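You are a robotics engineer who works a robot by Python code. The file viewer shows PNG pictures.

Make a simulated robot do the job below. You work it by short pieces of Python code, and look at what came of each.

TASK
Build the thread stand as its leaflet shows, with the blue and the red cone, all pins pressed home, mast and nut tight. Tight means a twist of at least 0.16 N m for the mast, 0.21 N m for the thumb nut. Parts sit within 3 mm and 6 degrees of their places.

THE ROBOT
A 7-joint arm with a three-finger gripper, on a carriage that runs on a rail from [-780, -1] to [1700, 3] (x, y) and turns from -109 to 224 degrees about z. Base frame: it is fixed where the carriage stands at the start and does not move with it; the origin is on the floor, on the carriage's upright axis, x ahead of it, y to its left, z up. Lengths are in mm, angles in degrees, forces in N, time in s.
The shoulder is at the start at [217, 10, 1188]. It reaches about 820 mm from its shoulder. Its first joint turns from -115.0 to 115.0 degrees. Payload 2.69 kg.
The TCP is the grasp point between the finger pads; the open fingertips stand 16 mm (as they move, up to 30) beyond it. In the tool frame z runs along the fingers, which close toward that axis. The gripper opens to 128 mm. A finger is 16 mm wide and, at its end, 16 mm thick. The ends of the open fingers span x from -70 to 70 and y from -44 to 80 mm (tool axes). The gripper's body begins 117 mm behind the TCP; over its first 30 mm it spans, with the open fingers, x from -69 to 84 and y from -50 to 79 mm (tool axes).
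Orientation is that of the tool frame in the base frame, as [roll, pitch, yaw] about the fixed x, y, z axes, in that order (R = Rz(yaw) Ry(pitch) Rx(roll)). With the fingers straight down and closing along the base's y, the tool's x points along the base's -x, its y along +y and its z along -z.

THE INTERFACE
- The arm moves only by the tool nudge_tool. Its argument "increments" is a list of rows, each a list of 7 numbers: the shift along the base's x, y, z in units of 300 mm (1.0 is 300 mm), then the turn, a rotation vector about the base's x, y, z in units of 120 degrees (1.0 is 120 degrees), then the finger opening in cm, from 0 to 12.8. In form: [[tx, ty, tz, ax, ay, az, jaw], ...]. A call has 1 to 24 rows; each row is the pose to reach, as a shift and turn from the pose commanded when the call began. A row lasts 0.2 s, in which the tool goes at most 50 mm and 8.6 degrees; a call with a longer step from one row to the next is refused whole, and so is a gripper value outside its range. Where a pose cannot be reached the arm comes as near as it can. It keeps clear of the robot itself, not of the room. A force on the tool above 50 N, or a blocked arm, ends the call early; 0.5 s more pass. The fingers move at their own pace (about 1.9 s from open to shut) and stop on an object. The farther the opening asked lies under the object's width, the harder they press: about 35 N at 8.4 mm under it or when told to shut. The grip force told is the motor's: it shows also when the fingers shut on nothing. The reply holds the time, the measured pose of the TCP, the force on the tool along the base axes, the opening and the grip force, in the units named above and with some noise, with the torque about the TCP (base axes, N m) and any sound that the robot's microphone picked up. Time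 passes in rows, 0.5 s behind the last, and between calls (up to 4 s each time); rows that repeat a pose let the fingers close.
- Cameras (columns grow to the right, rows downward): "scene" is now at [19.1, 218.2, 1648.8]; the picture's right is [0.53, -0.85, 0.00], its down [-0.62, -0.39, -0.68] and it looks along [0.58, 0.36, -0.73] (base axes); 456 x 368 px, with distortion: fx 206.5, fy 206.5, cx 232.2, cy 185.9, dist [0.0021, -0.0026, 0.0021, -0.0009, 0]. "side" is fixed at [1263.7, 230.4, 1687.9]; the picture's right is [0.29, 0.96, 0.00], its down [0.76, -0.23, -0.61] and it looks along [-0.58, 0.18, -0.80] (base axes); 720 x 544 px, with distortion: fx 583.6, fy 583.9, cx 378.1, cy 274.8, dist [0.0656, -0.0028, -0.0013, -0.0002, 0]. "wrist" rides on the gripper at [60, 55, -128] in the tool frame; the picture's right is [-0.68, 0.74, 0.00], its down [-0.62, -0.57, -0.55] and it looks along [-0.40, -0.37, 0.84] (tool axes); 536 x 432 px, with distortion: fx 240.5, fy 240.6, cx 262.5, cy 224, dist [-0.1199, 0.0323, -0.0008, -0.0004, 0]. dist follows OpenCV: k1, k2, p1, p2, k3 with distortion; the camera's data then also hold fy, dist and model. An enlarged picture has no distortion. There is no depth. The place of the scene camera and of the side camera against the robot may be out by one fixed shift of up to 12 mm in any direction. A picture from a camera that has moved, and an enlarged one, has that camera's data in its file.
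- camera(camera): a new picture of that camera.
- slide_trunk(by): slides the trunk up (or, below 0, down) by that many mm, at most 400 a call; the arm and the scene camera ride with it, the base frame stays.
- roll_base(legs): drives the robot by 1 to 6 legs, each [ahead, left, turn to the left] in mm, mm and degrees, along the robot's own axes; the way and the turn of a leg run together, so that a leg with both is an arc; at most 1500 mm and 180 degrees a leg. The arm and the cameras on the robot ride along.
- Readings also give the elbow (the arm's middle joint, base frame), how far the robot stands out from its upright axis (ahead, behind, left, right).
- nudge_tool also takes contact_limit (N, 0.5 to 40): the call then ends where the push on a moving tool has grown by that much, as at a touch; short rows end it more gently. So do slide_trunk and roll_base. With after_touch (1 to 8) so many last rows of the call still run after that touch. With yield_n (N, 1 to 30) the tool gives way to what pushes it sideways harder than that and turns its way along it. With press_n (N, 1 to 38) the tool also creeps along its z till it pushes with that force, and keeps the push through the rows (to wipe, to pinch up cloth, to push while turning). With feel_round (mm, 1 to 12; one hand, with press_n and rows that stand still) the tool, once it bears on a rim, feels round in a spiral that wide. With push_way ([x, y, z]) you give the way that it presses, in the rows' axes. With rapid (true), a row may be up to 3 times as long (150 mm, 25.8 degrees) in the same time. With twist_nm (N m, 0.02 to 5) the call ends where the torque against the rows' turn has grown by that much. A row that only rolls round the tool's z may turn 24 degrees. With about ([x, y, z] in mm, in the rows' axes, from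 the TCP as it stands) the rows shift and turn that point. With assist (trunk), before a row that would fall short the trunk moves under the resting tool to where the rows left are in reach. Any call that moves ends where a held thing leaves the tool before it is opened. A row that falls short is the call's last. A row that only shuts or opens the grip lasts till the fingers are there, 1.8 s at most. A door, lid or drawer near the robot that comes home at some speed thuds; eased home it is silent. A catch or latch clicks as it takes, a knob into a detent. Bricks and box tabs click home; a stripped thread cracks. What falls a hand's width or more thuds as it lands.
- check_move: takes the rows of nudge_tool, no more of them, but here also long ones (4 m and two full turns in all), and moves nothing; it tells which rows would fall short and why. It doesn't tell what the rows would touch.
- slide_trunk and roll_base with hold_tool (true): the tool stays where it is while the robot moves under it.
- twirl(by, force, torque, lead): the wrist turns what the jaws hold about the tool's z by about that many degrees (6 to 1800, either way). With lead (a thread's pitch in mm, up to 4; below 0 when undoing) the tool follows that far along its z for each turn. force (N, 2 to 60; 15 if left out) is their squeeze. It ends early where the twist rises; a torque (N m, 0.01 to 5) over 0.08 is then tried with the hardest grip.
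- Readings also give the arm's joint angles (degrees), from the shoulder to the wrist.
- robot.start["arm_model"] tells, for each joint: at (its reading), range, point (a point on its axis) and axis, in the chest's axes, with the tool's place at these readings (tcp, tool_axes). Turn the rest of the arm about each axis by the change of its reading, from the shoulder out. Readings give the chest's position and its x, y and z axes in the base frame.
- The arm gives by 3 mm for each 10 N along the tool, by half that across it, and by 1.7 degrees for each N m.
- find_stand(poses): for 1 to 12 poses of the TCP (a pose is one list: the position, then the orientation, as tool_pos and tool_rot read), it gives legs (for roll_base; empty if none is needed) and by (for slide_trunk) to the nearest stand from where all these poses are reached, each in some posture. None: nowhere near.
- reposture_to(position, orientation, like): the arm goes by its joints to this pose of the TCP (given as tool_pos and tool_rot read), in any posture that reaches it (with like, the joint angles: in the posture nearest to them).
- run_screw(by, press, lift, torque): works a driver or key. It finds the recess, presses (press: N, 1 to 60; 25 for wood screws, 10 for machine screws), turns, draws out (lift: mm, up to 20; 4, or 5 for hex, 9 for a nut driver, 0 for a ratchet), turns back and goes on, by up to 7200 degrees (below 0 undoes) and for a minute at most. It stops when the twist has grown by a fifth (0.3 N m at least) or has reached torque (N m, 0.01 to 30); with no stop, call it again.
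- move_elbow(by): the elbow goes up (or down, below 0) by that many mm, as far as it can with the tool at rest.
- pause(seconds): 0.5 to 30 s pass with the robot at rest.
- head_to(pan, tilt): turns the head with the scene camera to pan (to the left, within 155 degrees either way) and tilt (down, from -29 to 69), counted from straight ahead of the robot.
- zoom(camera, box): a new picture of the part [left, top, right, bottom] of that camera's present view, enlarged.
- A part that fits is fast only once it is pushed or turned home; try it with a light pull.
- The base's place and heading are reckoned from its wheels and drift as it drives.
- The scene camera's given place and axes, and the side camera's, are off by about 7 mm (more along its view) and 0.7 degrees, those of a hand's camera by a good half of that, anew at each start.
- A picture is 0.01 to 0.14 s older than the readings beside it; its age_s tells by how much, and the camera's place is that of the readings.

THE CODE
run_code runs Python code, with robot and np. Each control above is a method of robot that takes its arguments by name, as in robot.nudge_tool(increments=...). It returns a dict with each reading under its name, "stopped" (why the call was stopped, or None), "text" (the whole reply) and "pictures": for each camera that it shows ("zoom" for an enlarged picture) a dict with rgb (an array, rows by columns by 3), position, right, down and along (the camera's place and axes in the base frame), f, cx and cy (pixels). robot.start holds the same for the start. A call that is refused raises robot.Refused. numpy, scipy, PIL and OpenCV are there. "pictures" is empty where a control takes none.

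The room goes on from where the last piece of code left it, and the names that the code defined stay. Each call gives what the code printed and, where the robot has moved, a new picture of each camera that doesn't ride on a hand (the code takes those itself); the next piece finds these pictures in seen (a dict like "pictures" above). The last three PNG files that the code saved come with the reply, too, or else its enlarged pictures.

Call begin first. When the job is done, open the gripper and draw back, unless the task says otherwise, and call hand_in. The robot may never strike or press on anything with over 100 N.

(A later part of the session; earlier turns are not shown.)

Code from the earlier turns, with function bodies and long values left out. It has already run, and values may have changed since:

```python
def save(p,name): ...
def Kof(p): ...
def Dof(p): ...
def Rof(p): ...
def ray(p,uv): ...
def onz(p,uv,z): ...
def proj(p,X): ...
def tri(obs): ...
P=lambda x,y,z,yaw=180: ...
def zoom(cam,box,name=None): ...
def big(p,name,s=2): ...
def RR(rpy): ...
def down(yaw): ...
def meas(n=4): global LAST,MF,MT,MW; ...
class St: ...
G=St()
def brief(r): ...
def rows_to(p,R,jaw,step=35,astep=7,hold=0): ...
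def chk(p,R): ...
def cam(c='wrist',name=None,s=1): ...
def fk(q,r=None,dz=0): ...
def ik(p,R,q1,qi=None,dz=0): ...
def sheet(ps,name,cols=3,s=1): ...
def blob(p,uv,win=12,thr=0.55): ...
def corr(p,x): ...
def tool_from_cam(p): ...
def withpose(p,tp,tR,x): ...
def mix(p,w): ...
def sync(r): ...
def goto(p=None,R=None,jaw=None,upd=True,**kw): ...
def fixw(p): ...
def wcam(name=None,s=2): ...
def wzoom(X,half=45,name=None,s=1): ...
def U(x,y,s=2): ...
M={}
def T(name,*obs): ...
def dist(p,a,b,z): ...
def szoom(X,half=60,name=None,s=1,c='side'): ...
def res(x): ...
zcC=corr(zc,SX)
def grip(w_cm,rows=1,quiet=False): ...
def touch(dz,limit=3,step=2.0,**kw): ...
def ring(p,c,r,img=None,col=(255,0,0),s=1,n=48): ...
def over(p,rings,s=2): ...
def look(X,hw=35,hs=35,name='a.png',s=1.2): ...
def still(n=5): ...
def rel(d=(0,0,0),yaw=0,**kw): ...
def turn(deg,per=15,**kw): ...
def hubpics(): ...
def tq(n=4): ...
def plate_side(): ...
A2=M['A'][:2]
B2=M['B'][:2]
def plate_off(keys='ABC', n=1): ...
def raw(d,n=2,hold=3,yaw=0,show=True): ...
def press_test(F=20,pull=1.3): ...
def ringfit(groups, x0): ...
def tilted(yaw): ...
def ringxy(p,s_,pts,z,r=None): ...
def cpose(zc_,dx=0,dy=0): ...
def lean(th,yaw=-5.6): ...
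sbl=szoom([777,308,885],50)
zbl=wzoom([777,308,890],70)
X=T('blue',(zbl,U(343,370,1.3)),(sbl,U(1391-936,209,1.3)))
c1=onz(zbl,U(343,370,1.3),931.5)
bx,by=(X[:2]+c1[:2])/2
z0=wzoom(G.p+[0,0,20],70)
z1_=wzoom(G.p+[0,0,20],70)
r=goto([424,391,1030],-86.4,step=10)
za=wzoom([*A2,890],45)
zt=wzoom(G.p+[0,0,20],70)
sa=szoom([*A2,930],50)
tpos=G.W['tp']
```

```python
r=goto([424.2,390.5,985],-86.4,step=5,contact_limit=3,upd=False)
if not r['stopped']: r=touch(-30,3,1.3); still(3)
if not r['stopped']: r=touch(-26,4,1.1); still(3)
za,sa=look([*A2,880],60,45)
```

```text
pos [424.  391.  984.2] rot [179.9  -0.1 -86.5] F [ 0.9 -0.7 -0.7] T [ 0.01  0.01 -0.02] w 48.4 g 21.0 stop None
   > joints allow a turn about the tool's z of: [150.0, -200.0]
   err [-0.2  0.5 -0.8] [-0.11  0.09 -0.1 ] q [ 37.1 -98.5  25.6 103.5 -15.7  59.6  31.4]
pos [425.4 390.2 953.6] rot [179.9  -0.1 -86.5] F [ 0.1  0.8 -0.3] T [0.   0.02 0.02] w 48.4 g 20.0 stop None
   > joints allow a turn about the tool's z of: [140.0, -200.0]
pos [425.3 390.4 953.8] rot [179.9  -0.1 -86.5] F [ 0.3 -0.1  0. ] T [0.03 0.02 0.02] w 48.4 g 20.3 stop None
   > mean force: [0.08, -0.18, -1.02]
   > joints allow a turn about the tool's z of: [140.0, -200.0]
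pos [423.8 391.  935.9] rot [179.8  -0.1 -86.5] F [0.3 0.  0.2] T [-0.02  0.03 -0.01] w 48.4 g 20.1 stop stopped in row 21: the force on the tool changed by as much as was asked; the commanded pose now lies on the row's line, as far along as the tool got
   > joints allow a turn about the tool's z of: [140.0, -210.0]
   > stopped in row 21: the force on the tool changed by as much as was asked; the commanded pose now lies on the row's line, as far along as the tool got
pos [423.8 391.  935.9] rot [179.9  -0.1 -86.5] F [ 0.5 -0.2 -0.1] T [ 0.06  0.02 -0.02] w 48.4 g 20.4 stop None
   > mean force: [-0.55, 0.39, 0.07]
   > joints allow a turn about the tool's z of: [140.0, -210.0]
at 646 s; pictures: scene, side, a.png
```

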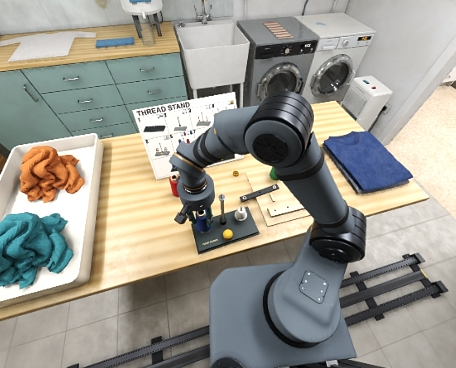

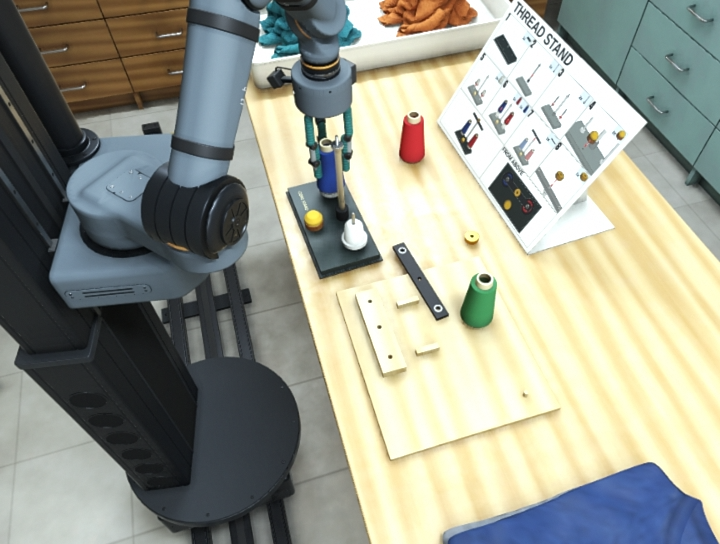

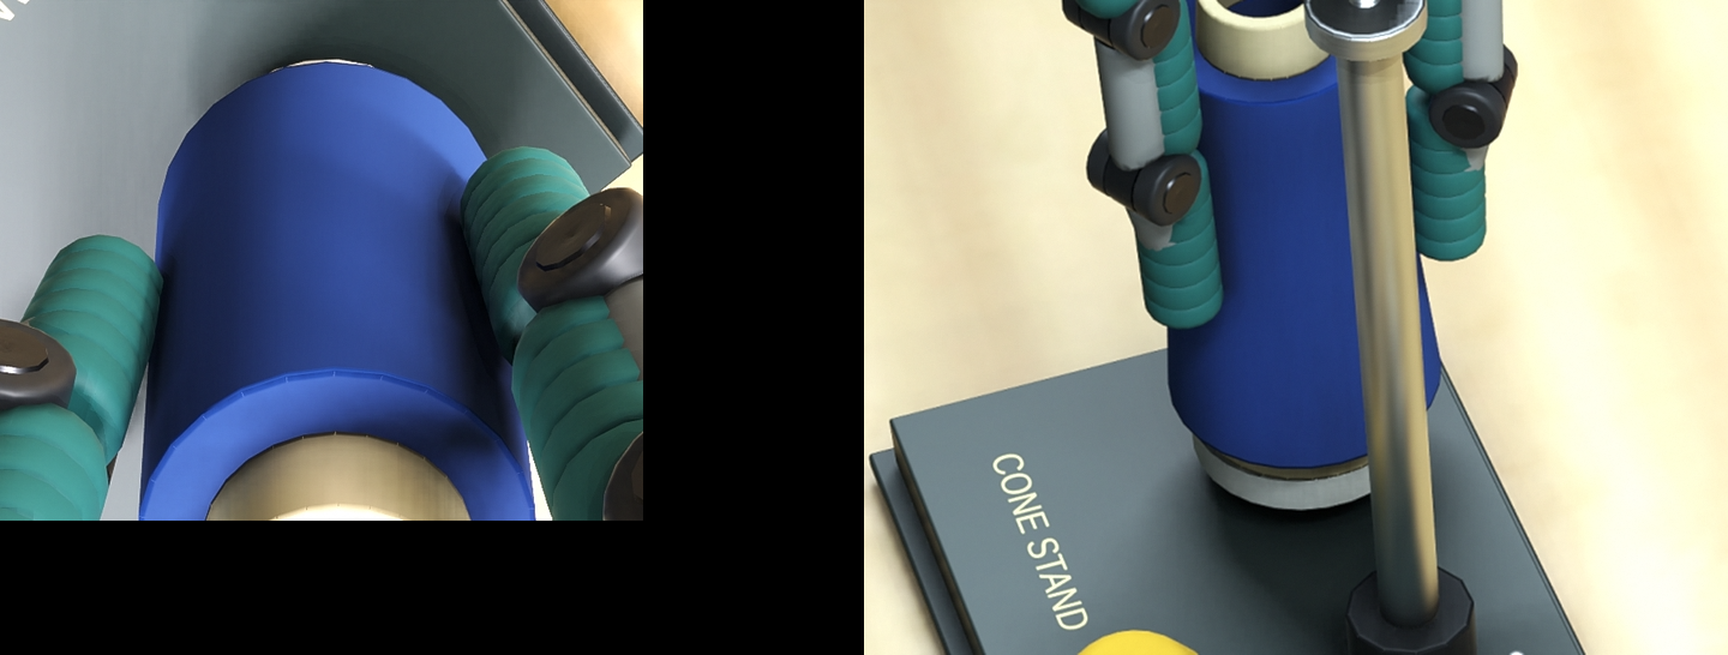

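```python
press_test(5,0)
grip(6.4,2)
G.p[2]=G.last['tool_pos'][2]
goto(G.p+[0,0,80],step=7,quiet=True,contact_limit=5)
goto([424,420,1060],quiet=True)
srd=szoom([349,586,885],50)
goto([370,520,1050],-60,quiet=True,jaw=8.0)
goto([349,586,1020],-50,quiet=True,step=15)
r=goto([349,586,1000],-50)
wcam('b.png'); zrd=wzoom([349,586,890],70)
sheet([zrd,srd],'a.png',2,1.3)
```

```text
raw [ 0.   0.  -1.5] cmd z 934.4 pos [423.9, 391.0, 935.8] F [0.79, 0.08, 4.9] T [-0.02, 0.02, 0.01]  []
  raw [ 0.   0.  -1.5] cmd z 932.9 pos [423.9, 390.9, 935.8] F [0.97, 0.19, 7.88] T [-0.04, -0.01, 0.01]  []
  raw [0.   0.   2.84] cmd z 935.7 pos [423.8, 391.0, 935.9] F [-0.29, -0.06, -0.28] T [-0.04, 0.02, -0.02]  []
pos [423.8 391.  935.9] rot [179.9  -0.1 -86.5] F [-0.1 -0.5  0.7] T [ 0.05 -0.01 -0.02] w 63.6 g 0.0 stop None
   > mean force: [-0.07, 0.07, 0.03]
   > joints allow a turn about the tool's z of: [140.0, -210.0]
pos [349.2 586.1 999. ] rot [-179.7    0.2  -50.2] F [ 0.2 -0.2 -0.3] T [ 0.02 -0.01 -0.02] w 79.3 g 0.1 stop None
   > joints allow a turn about the tool's z of: [200.0, -140.0]
   err [ 0.2  0.1 -1. ] [ 0.35 -0.1  -0.2 ] q [  4.6 -51.9  46.6  59.9 -25.9  87.4 -28.2]
at 660 s; pictures: scene, side, b.png, a.png
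```

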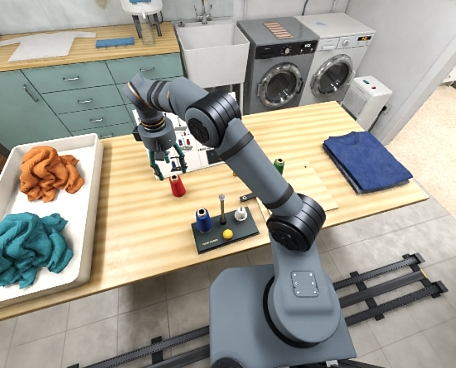

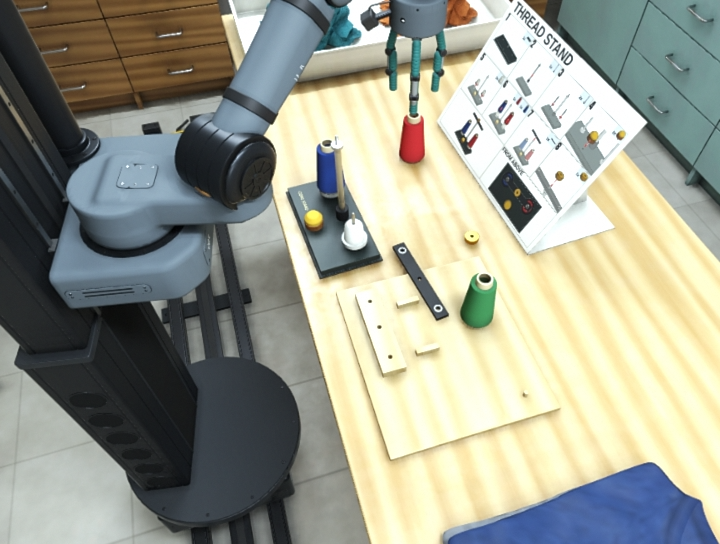

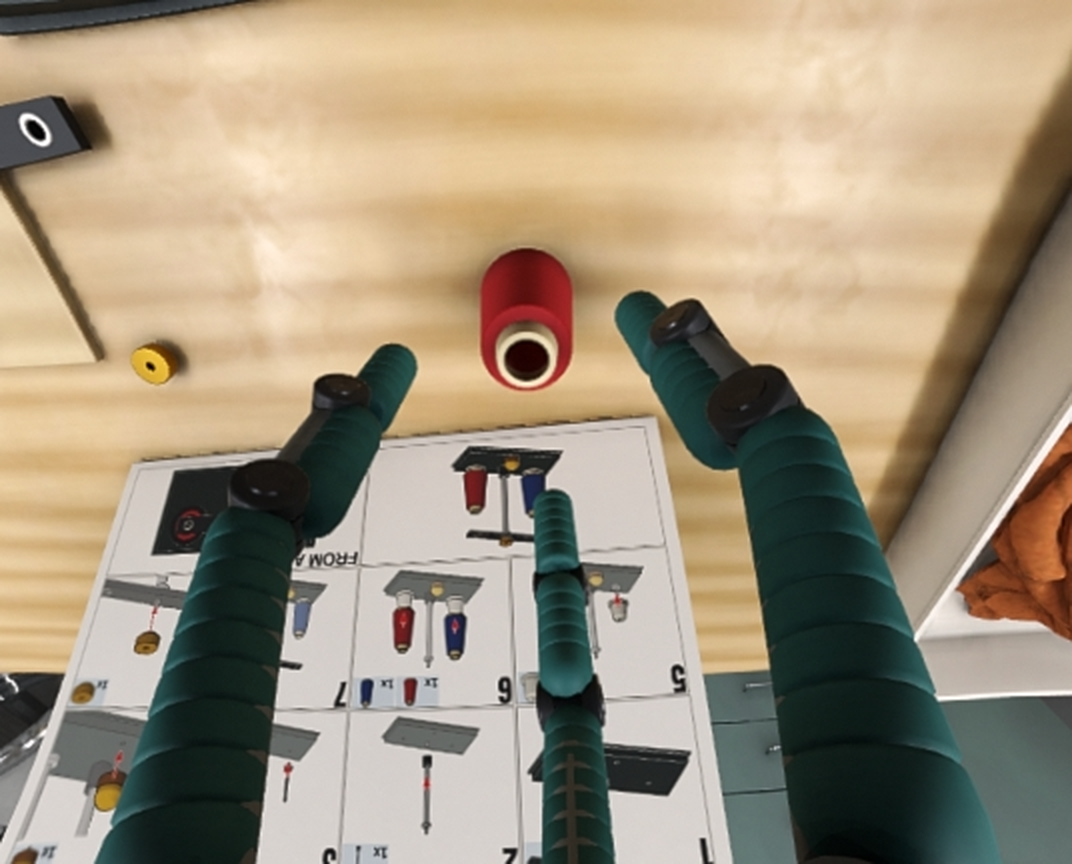

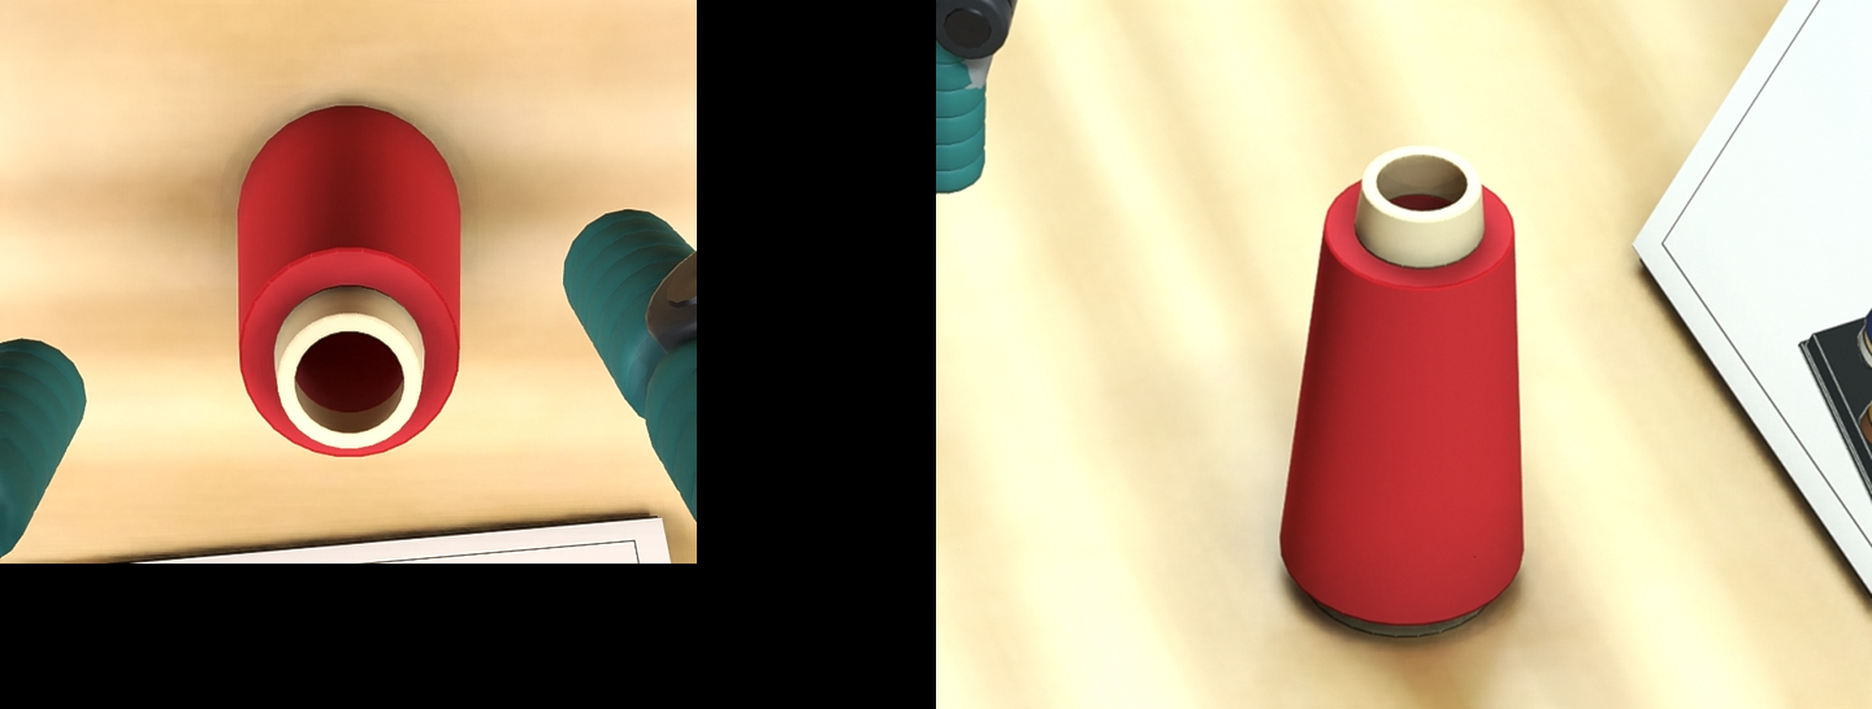

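```python
X=T('red',(zrd,U(349,381,1.3)),(srd,U(1422-936,182,1.3)))
c1=onz(zrd,U(349,381,1.3),931.5); print(c1)
bx,by=c1[:2]*0.7+X[:2]*0.3
goto([bx,by,960],-50,step=10,quiet=True,contact_limit=3)
goto([bx,by,930],-50,step=8,quiet=True,contact_limit=3)
r=goto([bx,by,900],-50,step=6,contact_limit=3)
assert not r['stopped']
grip(5.8,2,quiet=True); grip(5.2,2); r=grip(4.7,2)
r=grip(round(r['width']/10-0.65,2),3)
rel([0,0,25],step=4); 
wcam(); z1_=wzoom(G.p+[0,0,20],70,'a.png',1.2)
goto([370,560,1055],-50,step=20,quiet=True)
goto([560,520,1055],10,step=20,quiet=True)
goto([600,480,1055],75,step=20,quiet=True)
goto([568,398,1055],75,step=15,quiet=True)
r=goto([568,397.5,1030],75,step=10)
wcam(); za=wzoom([*B2,890],45); zt=wzoom(G.p+[0,0,20],70); sa=szoom([*B2,930],50)
tpos=G.W['tp']
sheet([over(za,[([568,397.5,856],24),([568,397.5,848],24)],1.2),over(zt,[(tpos+[0,0,31.5],10.5)],1.2),over(sa,[([566.8,398.2,921],1.2),([566.8,398.2,tpos[2]-72],28.5),([566.8,398.2,tpos[2]+31.5],10.5)],1.2)],'b.png',2,1)
```

```text
red [349.25 588.29 931.49] [0.26, 0.26]
[349.26 588.57 931.5 ]
pos [349.7 587.5 899.9] rot [179.9   0.1 -49.9] F [0.  0.1 0.4] T [-0.03  0.01  0.01] w 79.3 g 0.0 stop None
   > joints allow a turn about the tool's z of: [200.0, -150.0]
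   err [ 0.45 -0.99 -0.1 ] [0.01 0.14 0.1 ] q [ 12.1 -60.3  58.6  60.5 -19.6  71.4 -22.1]
pos [349.7 587.4 900. ] rot [179.9   0.1 -49.9] F [ 0.2  1.  -0.7] T [-0.02  0.    0.01] w 51.6 g 0.0 stop None
   > mean force: [-0.02, 0.2, 0.12]
   > joints allow a turn about the tool's z of: [200.0, -150.0]
pos [349.8 587.4 900.1] rot [179.9   0.1 -49.9] F [-0.1  0.3  0. ] T [-0.01  0.03  0.  ] w 48.7 g 5.1 stop None
   > mean force: [0.08, 0.01, 0.04]
   > joints allow a turn about the tool's z of: [200.0, -150.0]
pos [349.8 587.4 900. ] rot [179.8   0.1 -49.9] F [ 0.6 -0.5 -0.3] T [ 0.05 -0.01  0.  ] w 48.7 g 22.4 stop None
   > mean force: [0.03, -0.05, 0.24]
   > joints allow a turn about the tool's z of: [200.0, -150.0]
pos [348.  588.2 924.4] rot [179.8   0.1 -49.8] F [ 0.4 -0.6 -1.1] T [ 0.03 -0.04 -0.03] w 48.7 g 22.0 stop None
   > joints allow a turn about the tool's z of: [200.0, -140.0]
   err [-1.3  -0.19 -0.59] [-0.05  0.2   0.19] q [ 10.9 -58.8  55.6  60.5 -20.8  75.  -23.6]
pos [ 568.8  397.9 1029.4] rot [179.8   0.1  74.9] F [-1.4  0.8 -0.8] T [-0.01  0.    0.03] w 48.7 g 21.9 stop None
   > joints allow a turn about the tool's z of: [330.0, -20.0]
   err [ 0.8  0.4 -0.6] [-0.15 -0.17 -0.1 ] q [  41.4  -82.3    7.1  119.   -17.1   63.3 -151.4]
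at 680 s; pictures: scene, side, a.png, b.png
```

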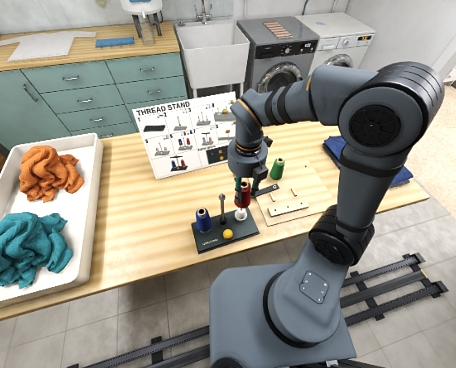

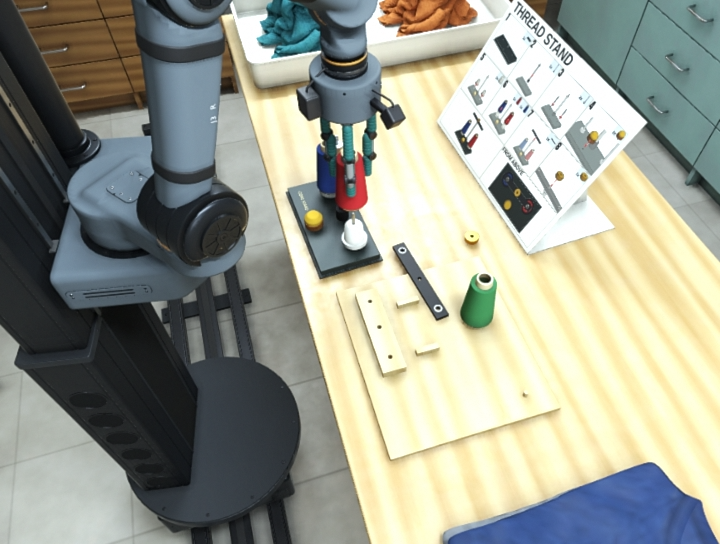

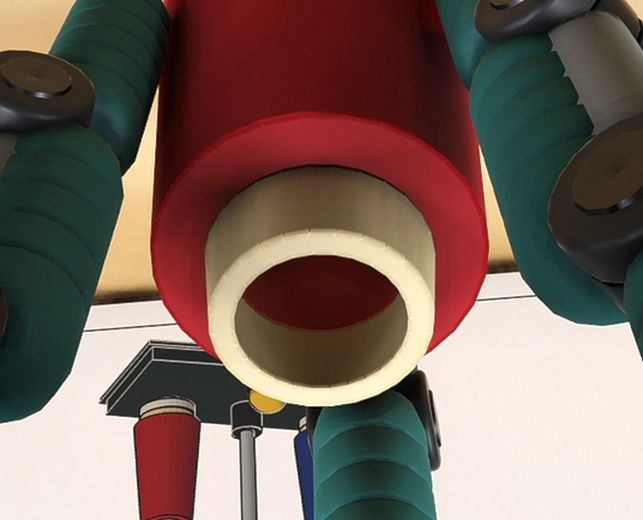

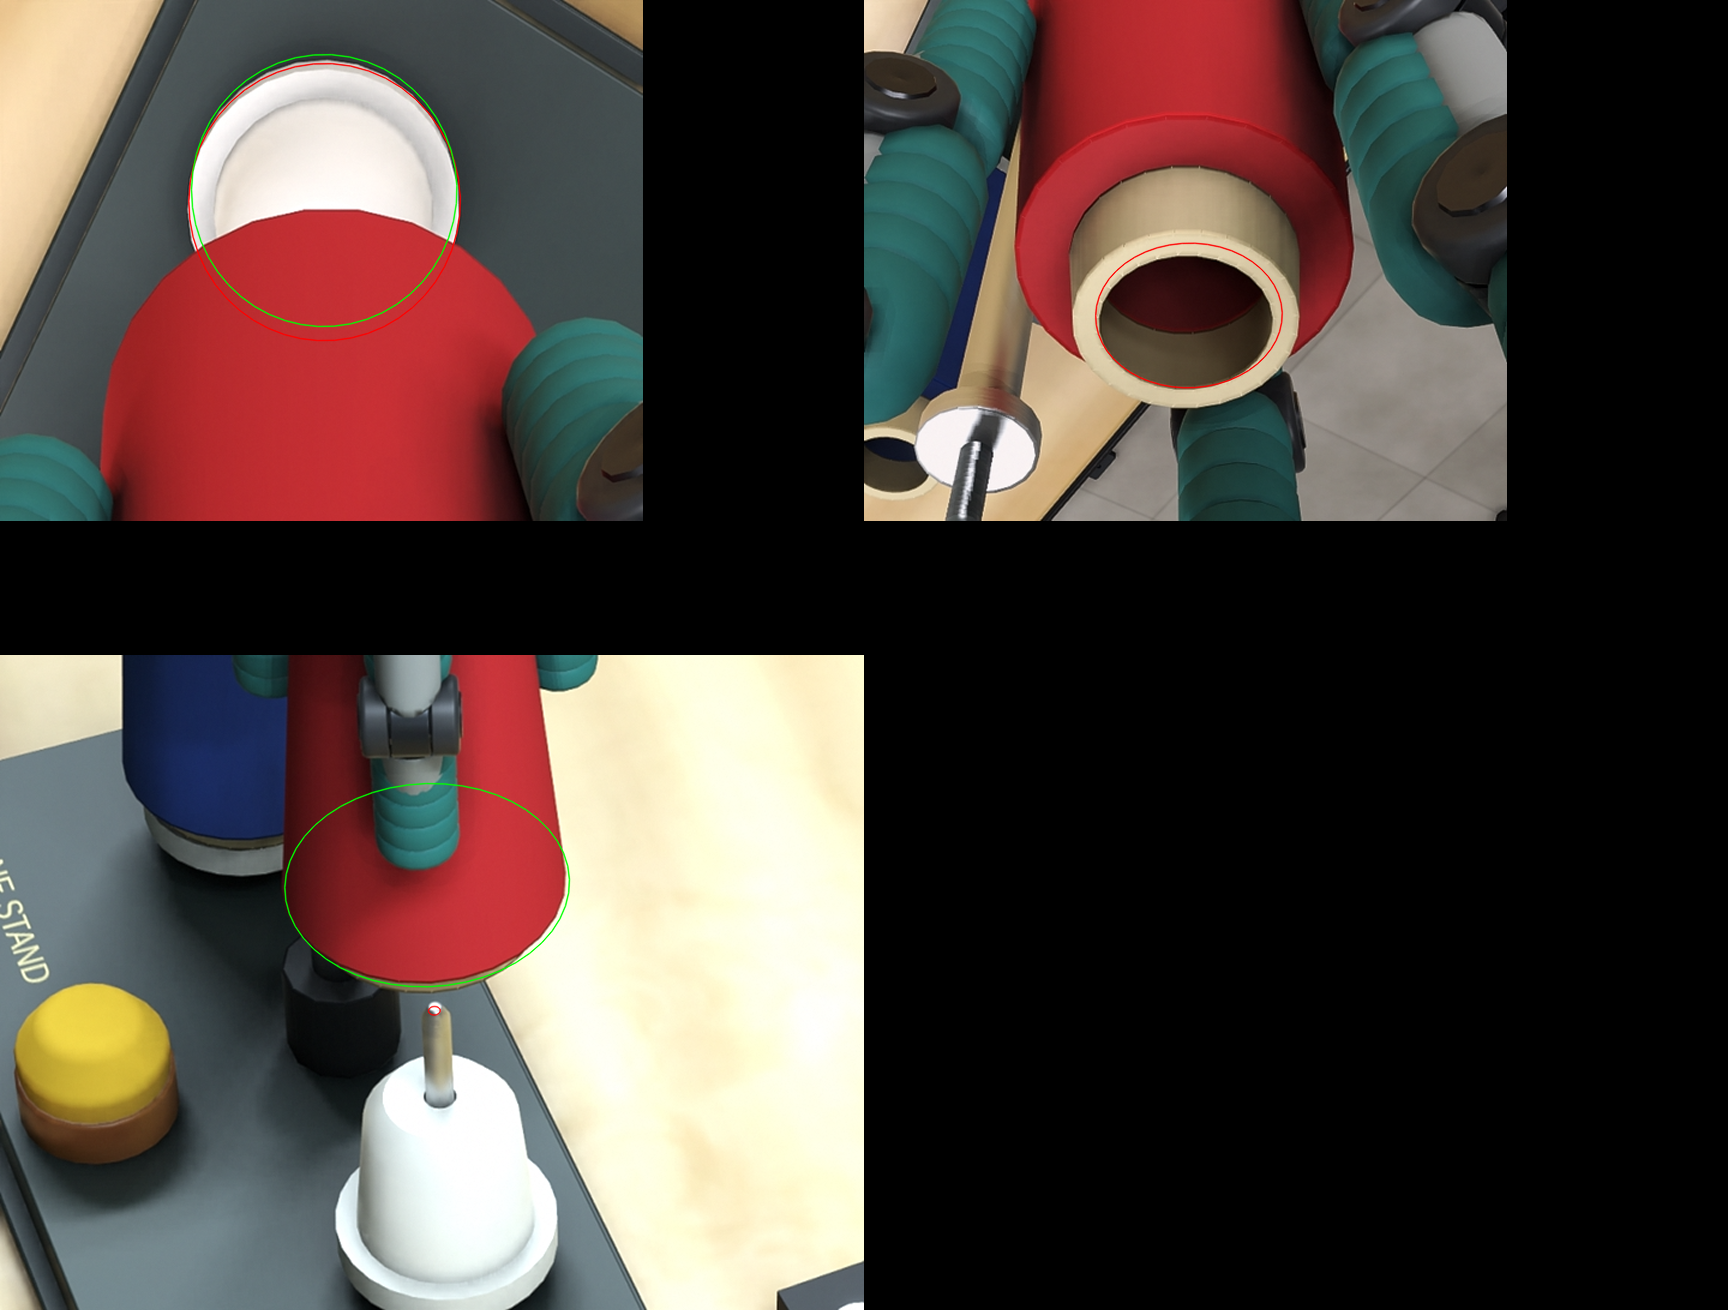

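```python
r=goto([568.0,397.8,985],75,step=5,contact_limit=3,upd=False)
if not r['stopped']: r=touch(-30,3,1.3); still(3)
if not r['stopped']: r=touch(-26,4,1.1); still(3)
za,sa=look([*B2,880],60,45)
```

```text
pos [568.9 398.3 984.7] rot [179.8   0.1  74.9] F [-0.9 -0.7 -1. ] T [-0.04  0.03 -0.01] w 48.7 g 22.0 stop None
   > joints allow a turn about the tool's z of: [330.0, -20.0]
   err [ 0.9  0.5 -0.3] [-0.15 -0.17 -0.1 ] q [  42.6  -83.8   12.7  124.   -13.3   50.6 -147.4]
pos [567.1 397.  955.4] rot [179.8   0.1  75. ] F [ 0.5 -0.8 -0.7] T [-0.02 -0.05  0.  ] w 48.7 g 22.2 stop None
   > joints allow a turn about the tool's z of: [320.0, -20.0]
pos [567.2 397.5 955.3] rot [179.8   0.1  74.9] F [-0.3 -0.4 -0.6] T [ 0.02 -0.01  0.02] w 48.7 g 22.1 stop None
   > mean force: [0.34, 0.05, -0.96]
   > joints allow a turn about the tool's z of: [320.0, -20.0]
pos [567.4 397.  935.4] rot [179.8   0.   74.9] F [ 0.2 -0.2  0.5] T [ 0.03 -0.01  0.03] w 48.7 g 21.6 stop stopped in row 21: the force on the tool changed by as much as was asked; the commanded pose now lies on the row's line, as far along as the tool got
   > joints allow a turn about the tool's z of: [320.0, -20.0]
   > stopped in row 21: the force on the tool changed by as much as was asked; the commanded pose now lies on the row's line, as far along as the tool got
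pos [567.4 397.1 935.4] rot [179.8   0.1  75. ] F [0.1 0.1 0. ] T [0.03 0.   0.  ] w 48.7 g 22.3 stop None
   > mean force: [-0.11, 0.19, 0.2]
   > joints allow a turn about the tool's z of: [320.0, -20.0]
at 694 s; pictures: scene, side, a.png
```

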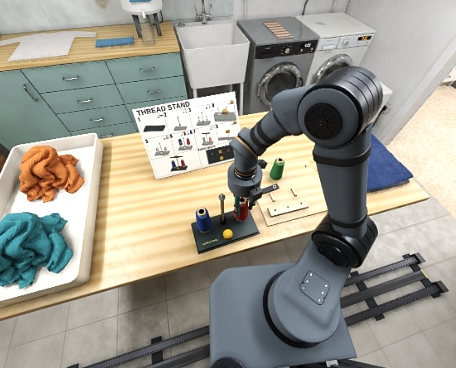

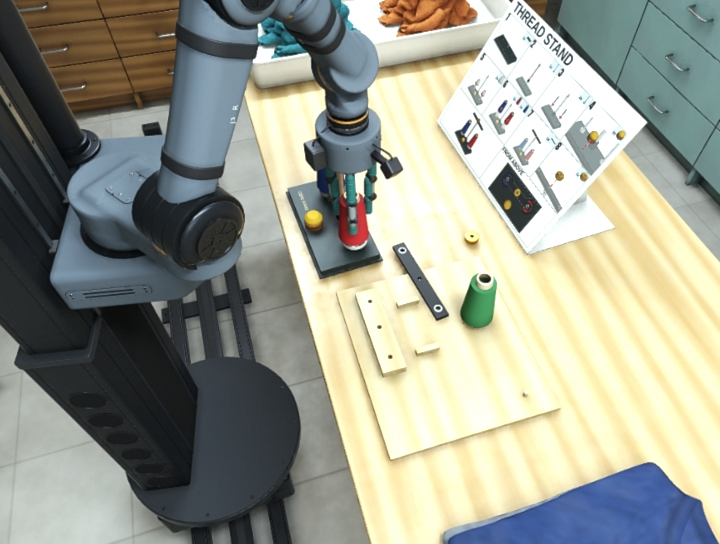

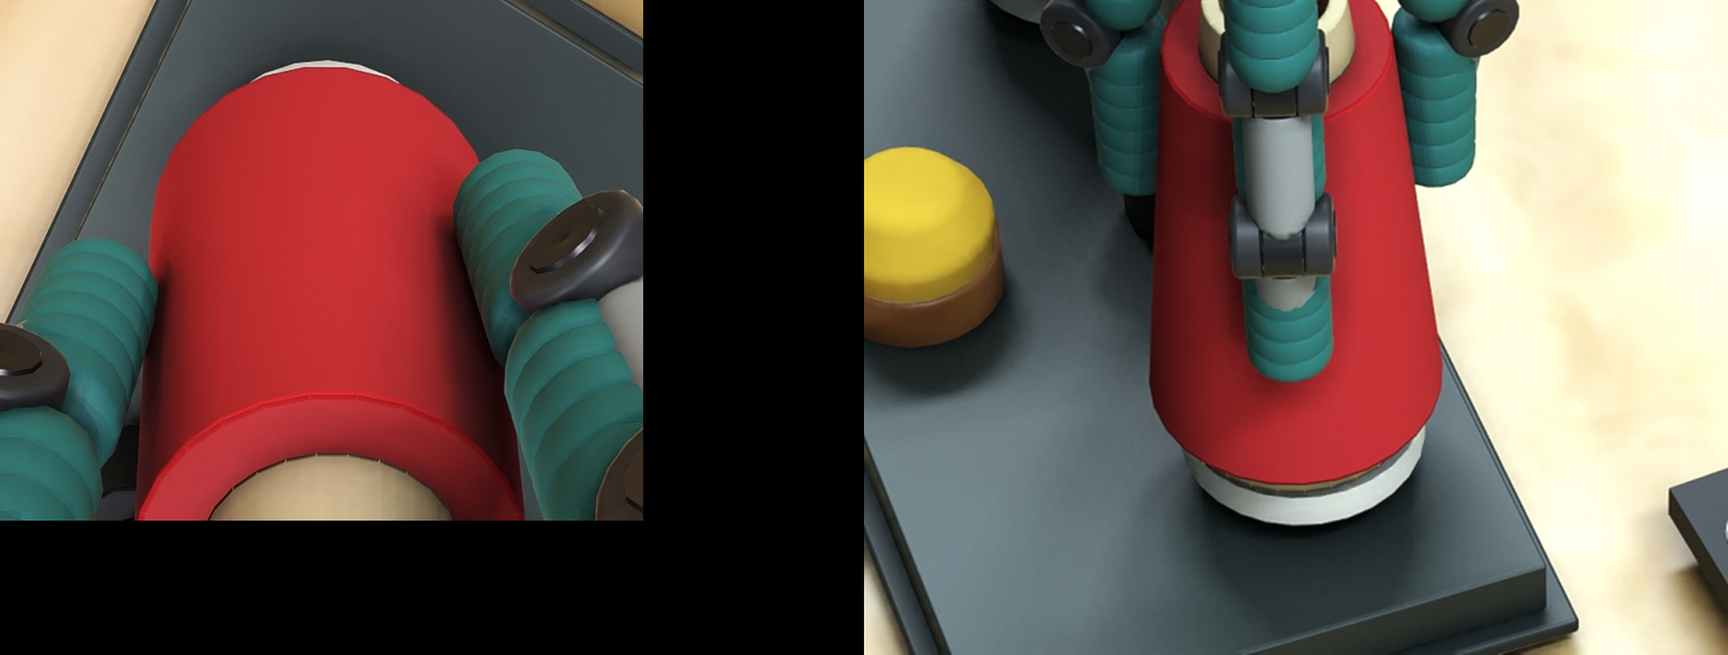

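```python
press_test(5,0)
grip(6.4,2)
G.p[2]=G.last['tool_pos'][2]
goto(G.p+[0,0,80],step=7,quiet=True,contact_limit=5)
goto([600,430,1060],75,quiet=True)
goto([682,490,1020],7.4,quiet=True)
goto([681,493,930],7.4,quiet=True,step=20)
r=goto([681,493,915],7.4,jaw=5.6)
W=wcam('b.png'); ze1=wzoom(M['eye1']-[0,0,2],28); zc0=wzoom(M['barc']-[0,0,2],28); ze2=wzoom(M['eye2']-[0,0,2],28)
sheet([ze1,zc0,ze2],'a.png',3,1)
```

```text
raw [ 0.   0.  -1.5] cmd z 933.9 pos [567.5, 397.0, 935.3] F [-0.72, 0.39, 2.87] T [-0.01, 0.01, 0.03]  []
  raw [ 0.   0.  -1.5] cmd z 932.4 pos [567.6, 397.3, 935.3] F [-0.2, -1.52, 9.39] T [-0.05, 0.05, 0.02]  []
  raw [0. 0. 3.] cmd z 935.4 pos [567.5, 397.1, 935.4] F [-0.2, 0.01, -0.29] T [0.0, -0.03, 0.03]  []
pos [567.5 397.1 935.4] rot [179.8   0.1  74.9] F [ 1.1 -0.1 -0.2] T [-0.01  0.03  0.03] w 63.5 g 0.1 stop None
   > mean force: [-0.07, 0.14, 0.15]
   > joints allow a turn about the tool's z of: [320.0, -20.0]
pos [681.  493.1 914.8] rot [-179.9    0.2    7.5] F [-0.1 -1.1  0.9] T [ 0.01 -0.02  0.  ] w 55.5 g 0.1 stop None
   > joints allow a turn about the tool's z of: [280.0, -70.0]
   err [ 0.   0.1 -0.2] [0.07 0.21 0.1 ] q [  47.5  -64.1   32.5  111.   -10.5   42.3 -102.4]
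at 709 s; pictures: scene, side, b.png, a.png
```

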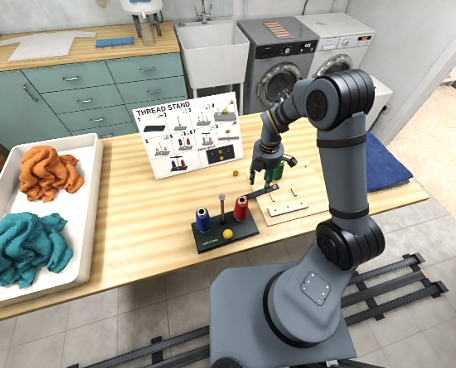

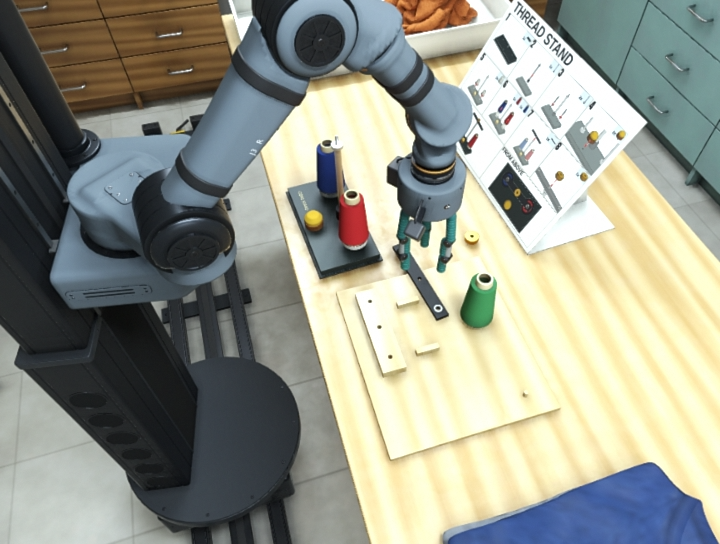

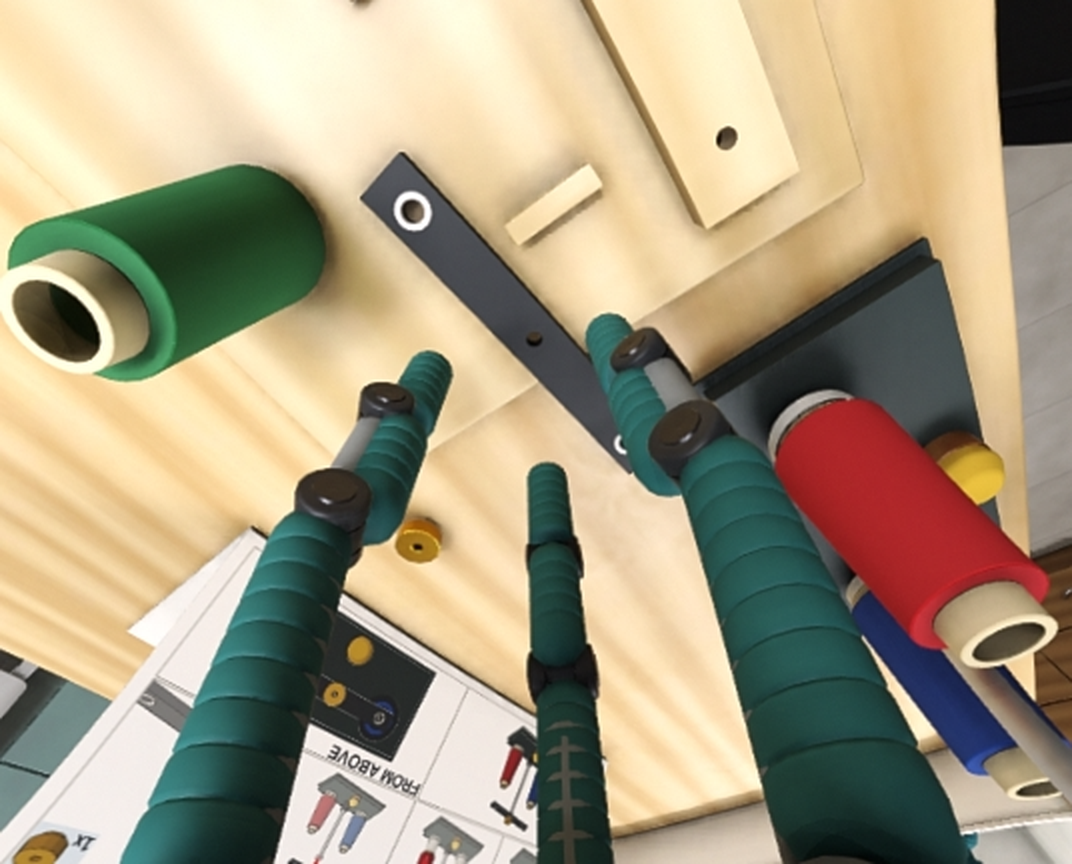

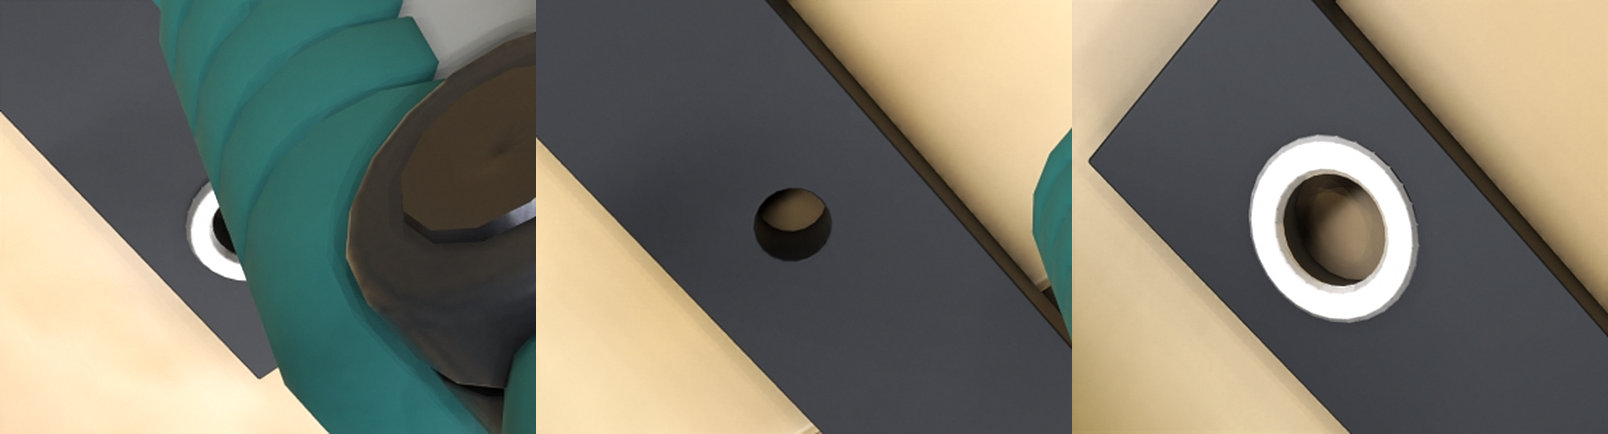

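```python
T('barc2',(zc0,(792-536,224)),(zcC,(401,139))); T('eye2b',(ze2,(1334-1072,228)),(zcC,(455,225)))
for z in (836.5,838,840):
    c=onz(zc0,(792-536,224),z); e=onz(ze2,(1334-1072,228),z)
    L=[onz(zc0,q,z)[:2] for q in [(0,138),(282,433)]]; Rr=[onz(zc0,q,z)[:2] for q in [(232,0),(535,347)]]
    a=np.degrees(np.arctan2(*(e-c)[[1,0]])); n=np.array([-np.sin(np.radians(a)),np.cos(np.radians(a))])
    print(z,c,e,np.linalg.norm(e-c),a,[(q-c[:2])@n for q in L+Rr], 'hole',dist(zc0,(754-536,224),(831-536,224),z))
ca=szoom(M['barc'],22,'a.png',2,c='scene')
```

```text
barc2 [681.97 487.47 840.11] [0.34, 0.34]
eye2b [752.52 496.8  839.61] [0.09, 0.09]
836.5 [680.9  488.47 836.5 ] [752.62 497.61 836.5 ] 72.29964638259783 7.260713454507218 [np.float64(12.09208244763225), np.float64(12.266420158566616), np.float64(-12.04341714527215), np.float64(-11.9771589627043)] hole 7.232963757355332
838 [681.38 488.19 838.  ] [752.57 497.26 838.  ] 71.768837275816 7.260713454507245 [np.float64(12.003304869811267), np.float64(12.176362629193349), np.float64(-11.954996858073908), np.float64(-11.889225129430246)] hole 7.179860827762781
840 [682.03 487.82 840.  ] [752.52 496.8  840.  ] 71.06109180010705 7.260713454507216 [np.float64(11.884934766049946), np.float64(12.056285923362264), np.float64(-11.837103141809585), np.float64(-11.771980018398308)] hole 7.109056921639254
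at 709 s; pictures: a.png
```

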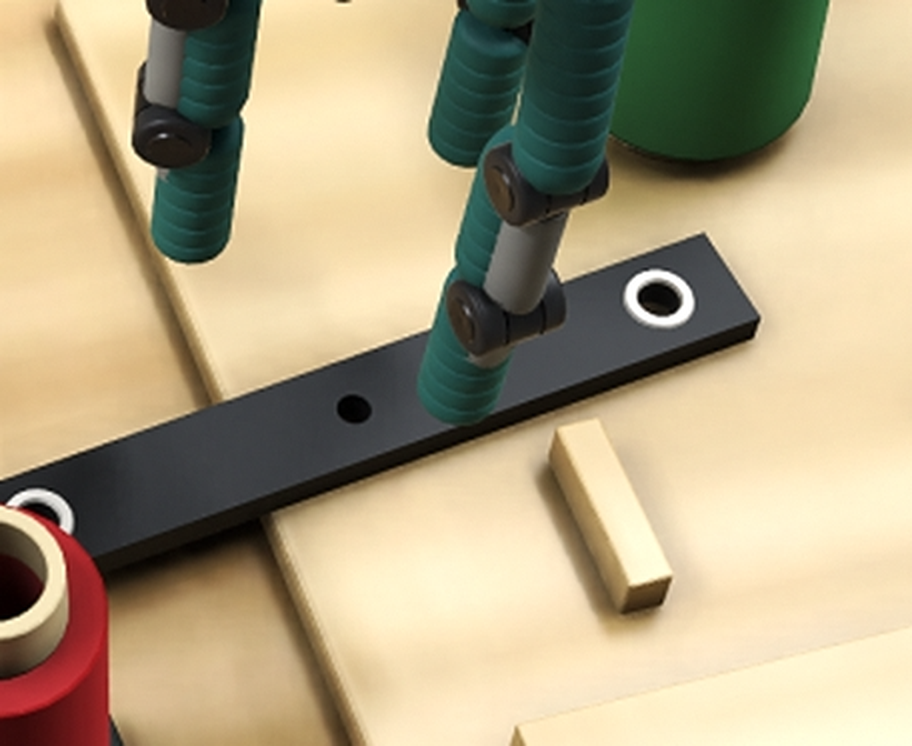

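```python
ang=7.26; n=np.array([-np.sin(np.radians(ang)),np.cos(np.radians(ang))])
tcp=np.array([681.4,488.2])+6.67*n
goto([*tcp,885],ang,step=8,quiet=True,contact_limit=3)
goto([*tcp,872],ang,step=4,quiet=True,contact_limit=3)
r=touch(-18,2.5,0.8)
wcam(); zb0=wzoom([681.4,488.2,838],80,'a.png',1.6)
```

```text
pos [680.5 494.1 860. ] rot [-179.9    0.2    7.5] F [0.7 0.8 0.6] T [-0.01  0.   -0.04] w 55.5 g 0.1 stop stopped in row 20: the force on the tool changed by as much as was asked; the commanded pose now lies on the row's line, as far along as the tool got
   > joints allow a turn about the tool's z of: [270.0, -70.0]
   > stopped in row 20: the force on the tool changed by as much as was asked; the commanded pose now lies on the row's line, as far along as the tool got
at 716 s; pictures: scene, side, a.png
```

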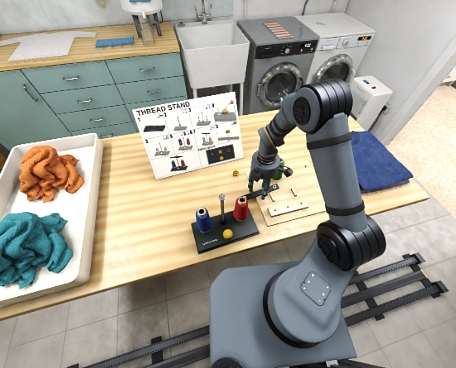

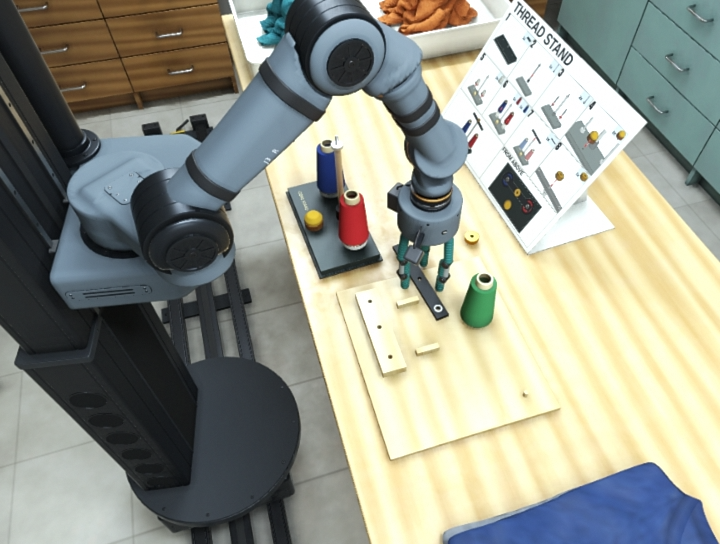

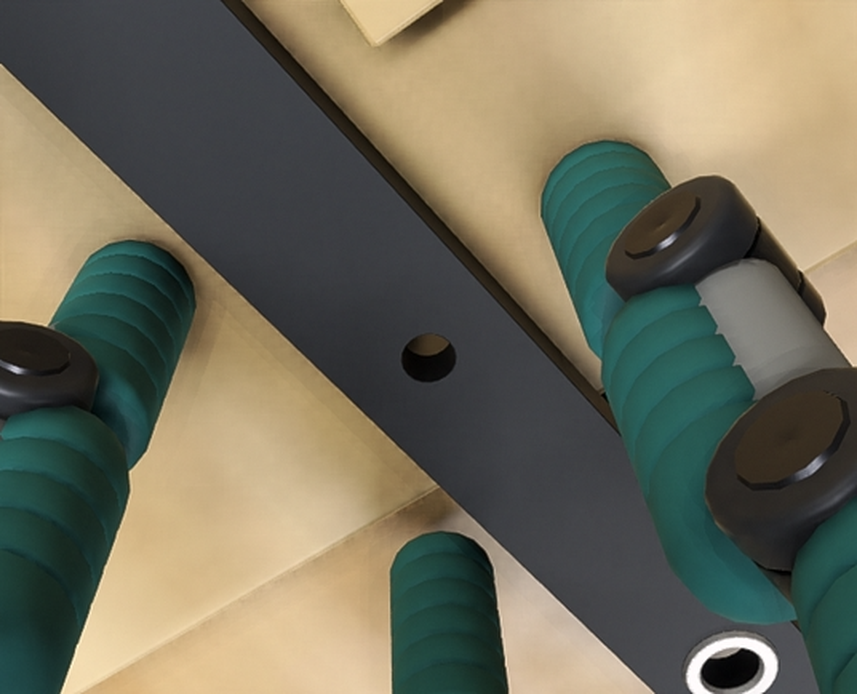

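```python
rel([0,0,0.3],quiet=True)
grip(4.4,2); grip(3.9,2); grip(3.4,2); grip(0,3)
wcam(); zb1=wzoom([681.4,488.2,838],80)
def intool(p,uv,depth):
    # point seen at uv, at this depth along the tool's z, in tool axes
    o,d=ray(p,uv); o=p['tR'].inv().apply(o-p['tp']); d=p['tR'].inv().apply(d); return o+d*(depth-o[2])/d[2]
rel([0,0,30],step=4)
wcam('b.png'); zb2=wzoom(G.p+[0.8,-6.6,-22],80)
sheet([zb1,zb2],'a.png',2,1.5)
```

```text
pos [680.6 494.1 860.2] rot [-179.9    0.2    7.5] F [-0.9  0.4  0.5] T [-0.02 -0.01  0.01] w 43.8 g 0.0 stop None
   > mean force: [0.0, -0.09, 0.33]
   > joints allow a turn about the tool's z of: [270.0, -70.0]
pos [680.6 494.1 860.2] rot [-179.9    0.2    7.5] F [ 0.5 -0.1  0.1] T [ 0.03  0.   -0.03] w 38.5 g 0.1 stop None
   > mean force: [0.1, 0.07, 0.06]
   > joints allow a turn about the tool's z of: [270.0, -70.0]
pos [680.6 494.  860.2] rot [-179.9    0.2    7.5] F [-0.1 -0.5  0.1] T [-0.03 -0.03 -0.01] w 37.3 g 9.6 stop None
   > mean force: [-0.2, 0.03, 0.18]
   > joints allow a turn about the tool's z of: [270.0, -70.0]
pos [680.6 494.  860.1] rot [-179.9    0.2    7.5] F [-0.6  0.3  1.3] T [-0.03 -0.02 -0.02] w 36.8 g 32.2 stop None
   > mean force: [0.03, -0.08, 0.04]
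   > joints allow a turn about the tool's z of: [270.0, -70.0]
pos [681.6 495.  888.3] rot [-179.9    0.2    7.5] F [-0.3 -0.1  0.1] T [ 0.02 -0.03 -0.02] w 36.8 g 31.9 stop None
   > joints allow a turn about the tool's z of: [270.0, -70.0]
   err [ 1.22  0.21 -2.  ] [0.07 0.19 0.21] q [  47.3  -63.9   36.4  111.6   -9.1   36.9 -100.9]
at 722 s; pictures: scene, side, b.png, a.png
```

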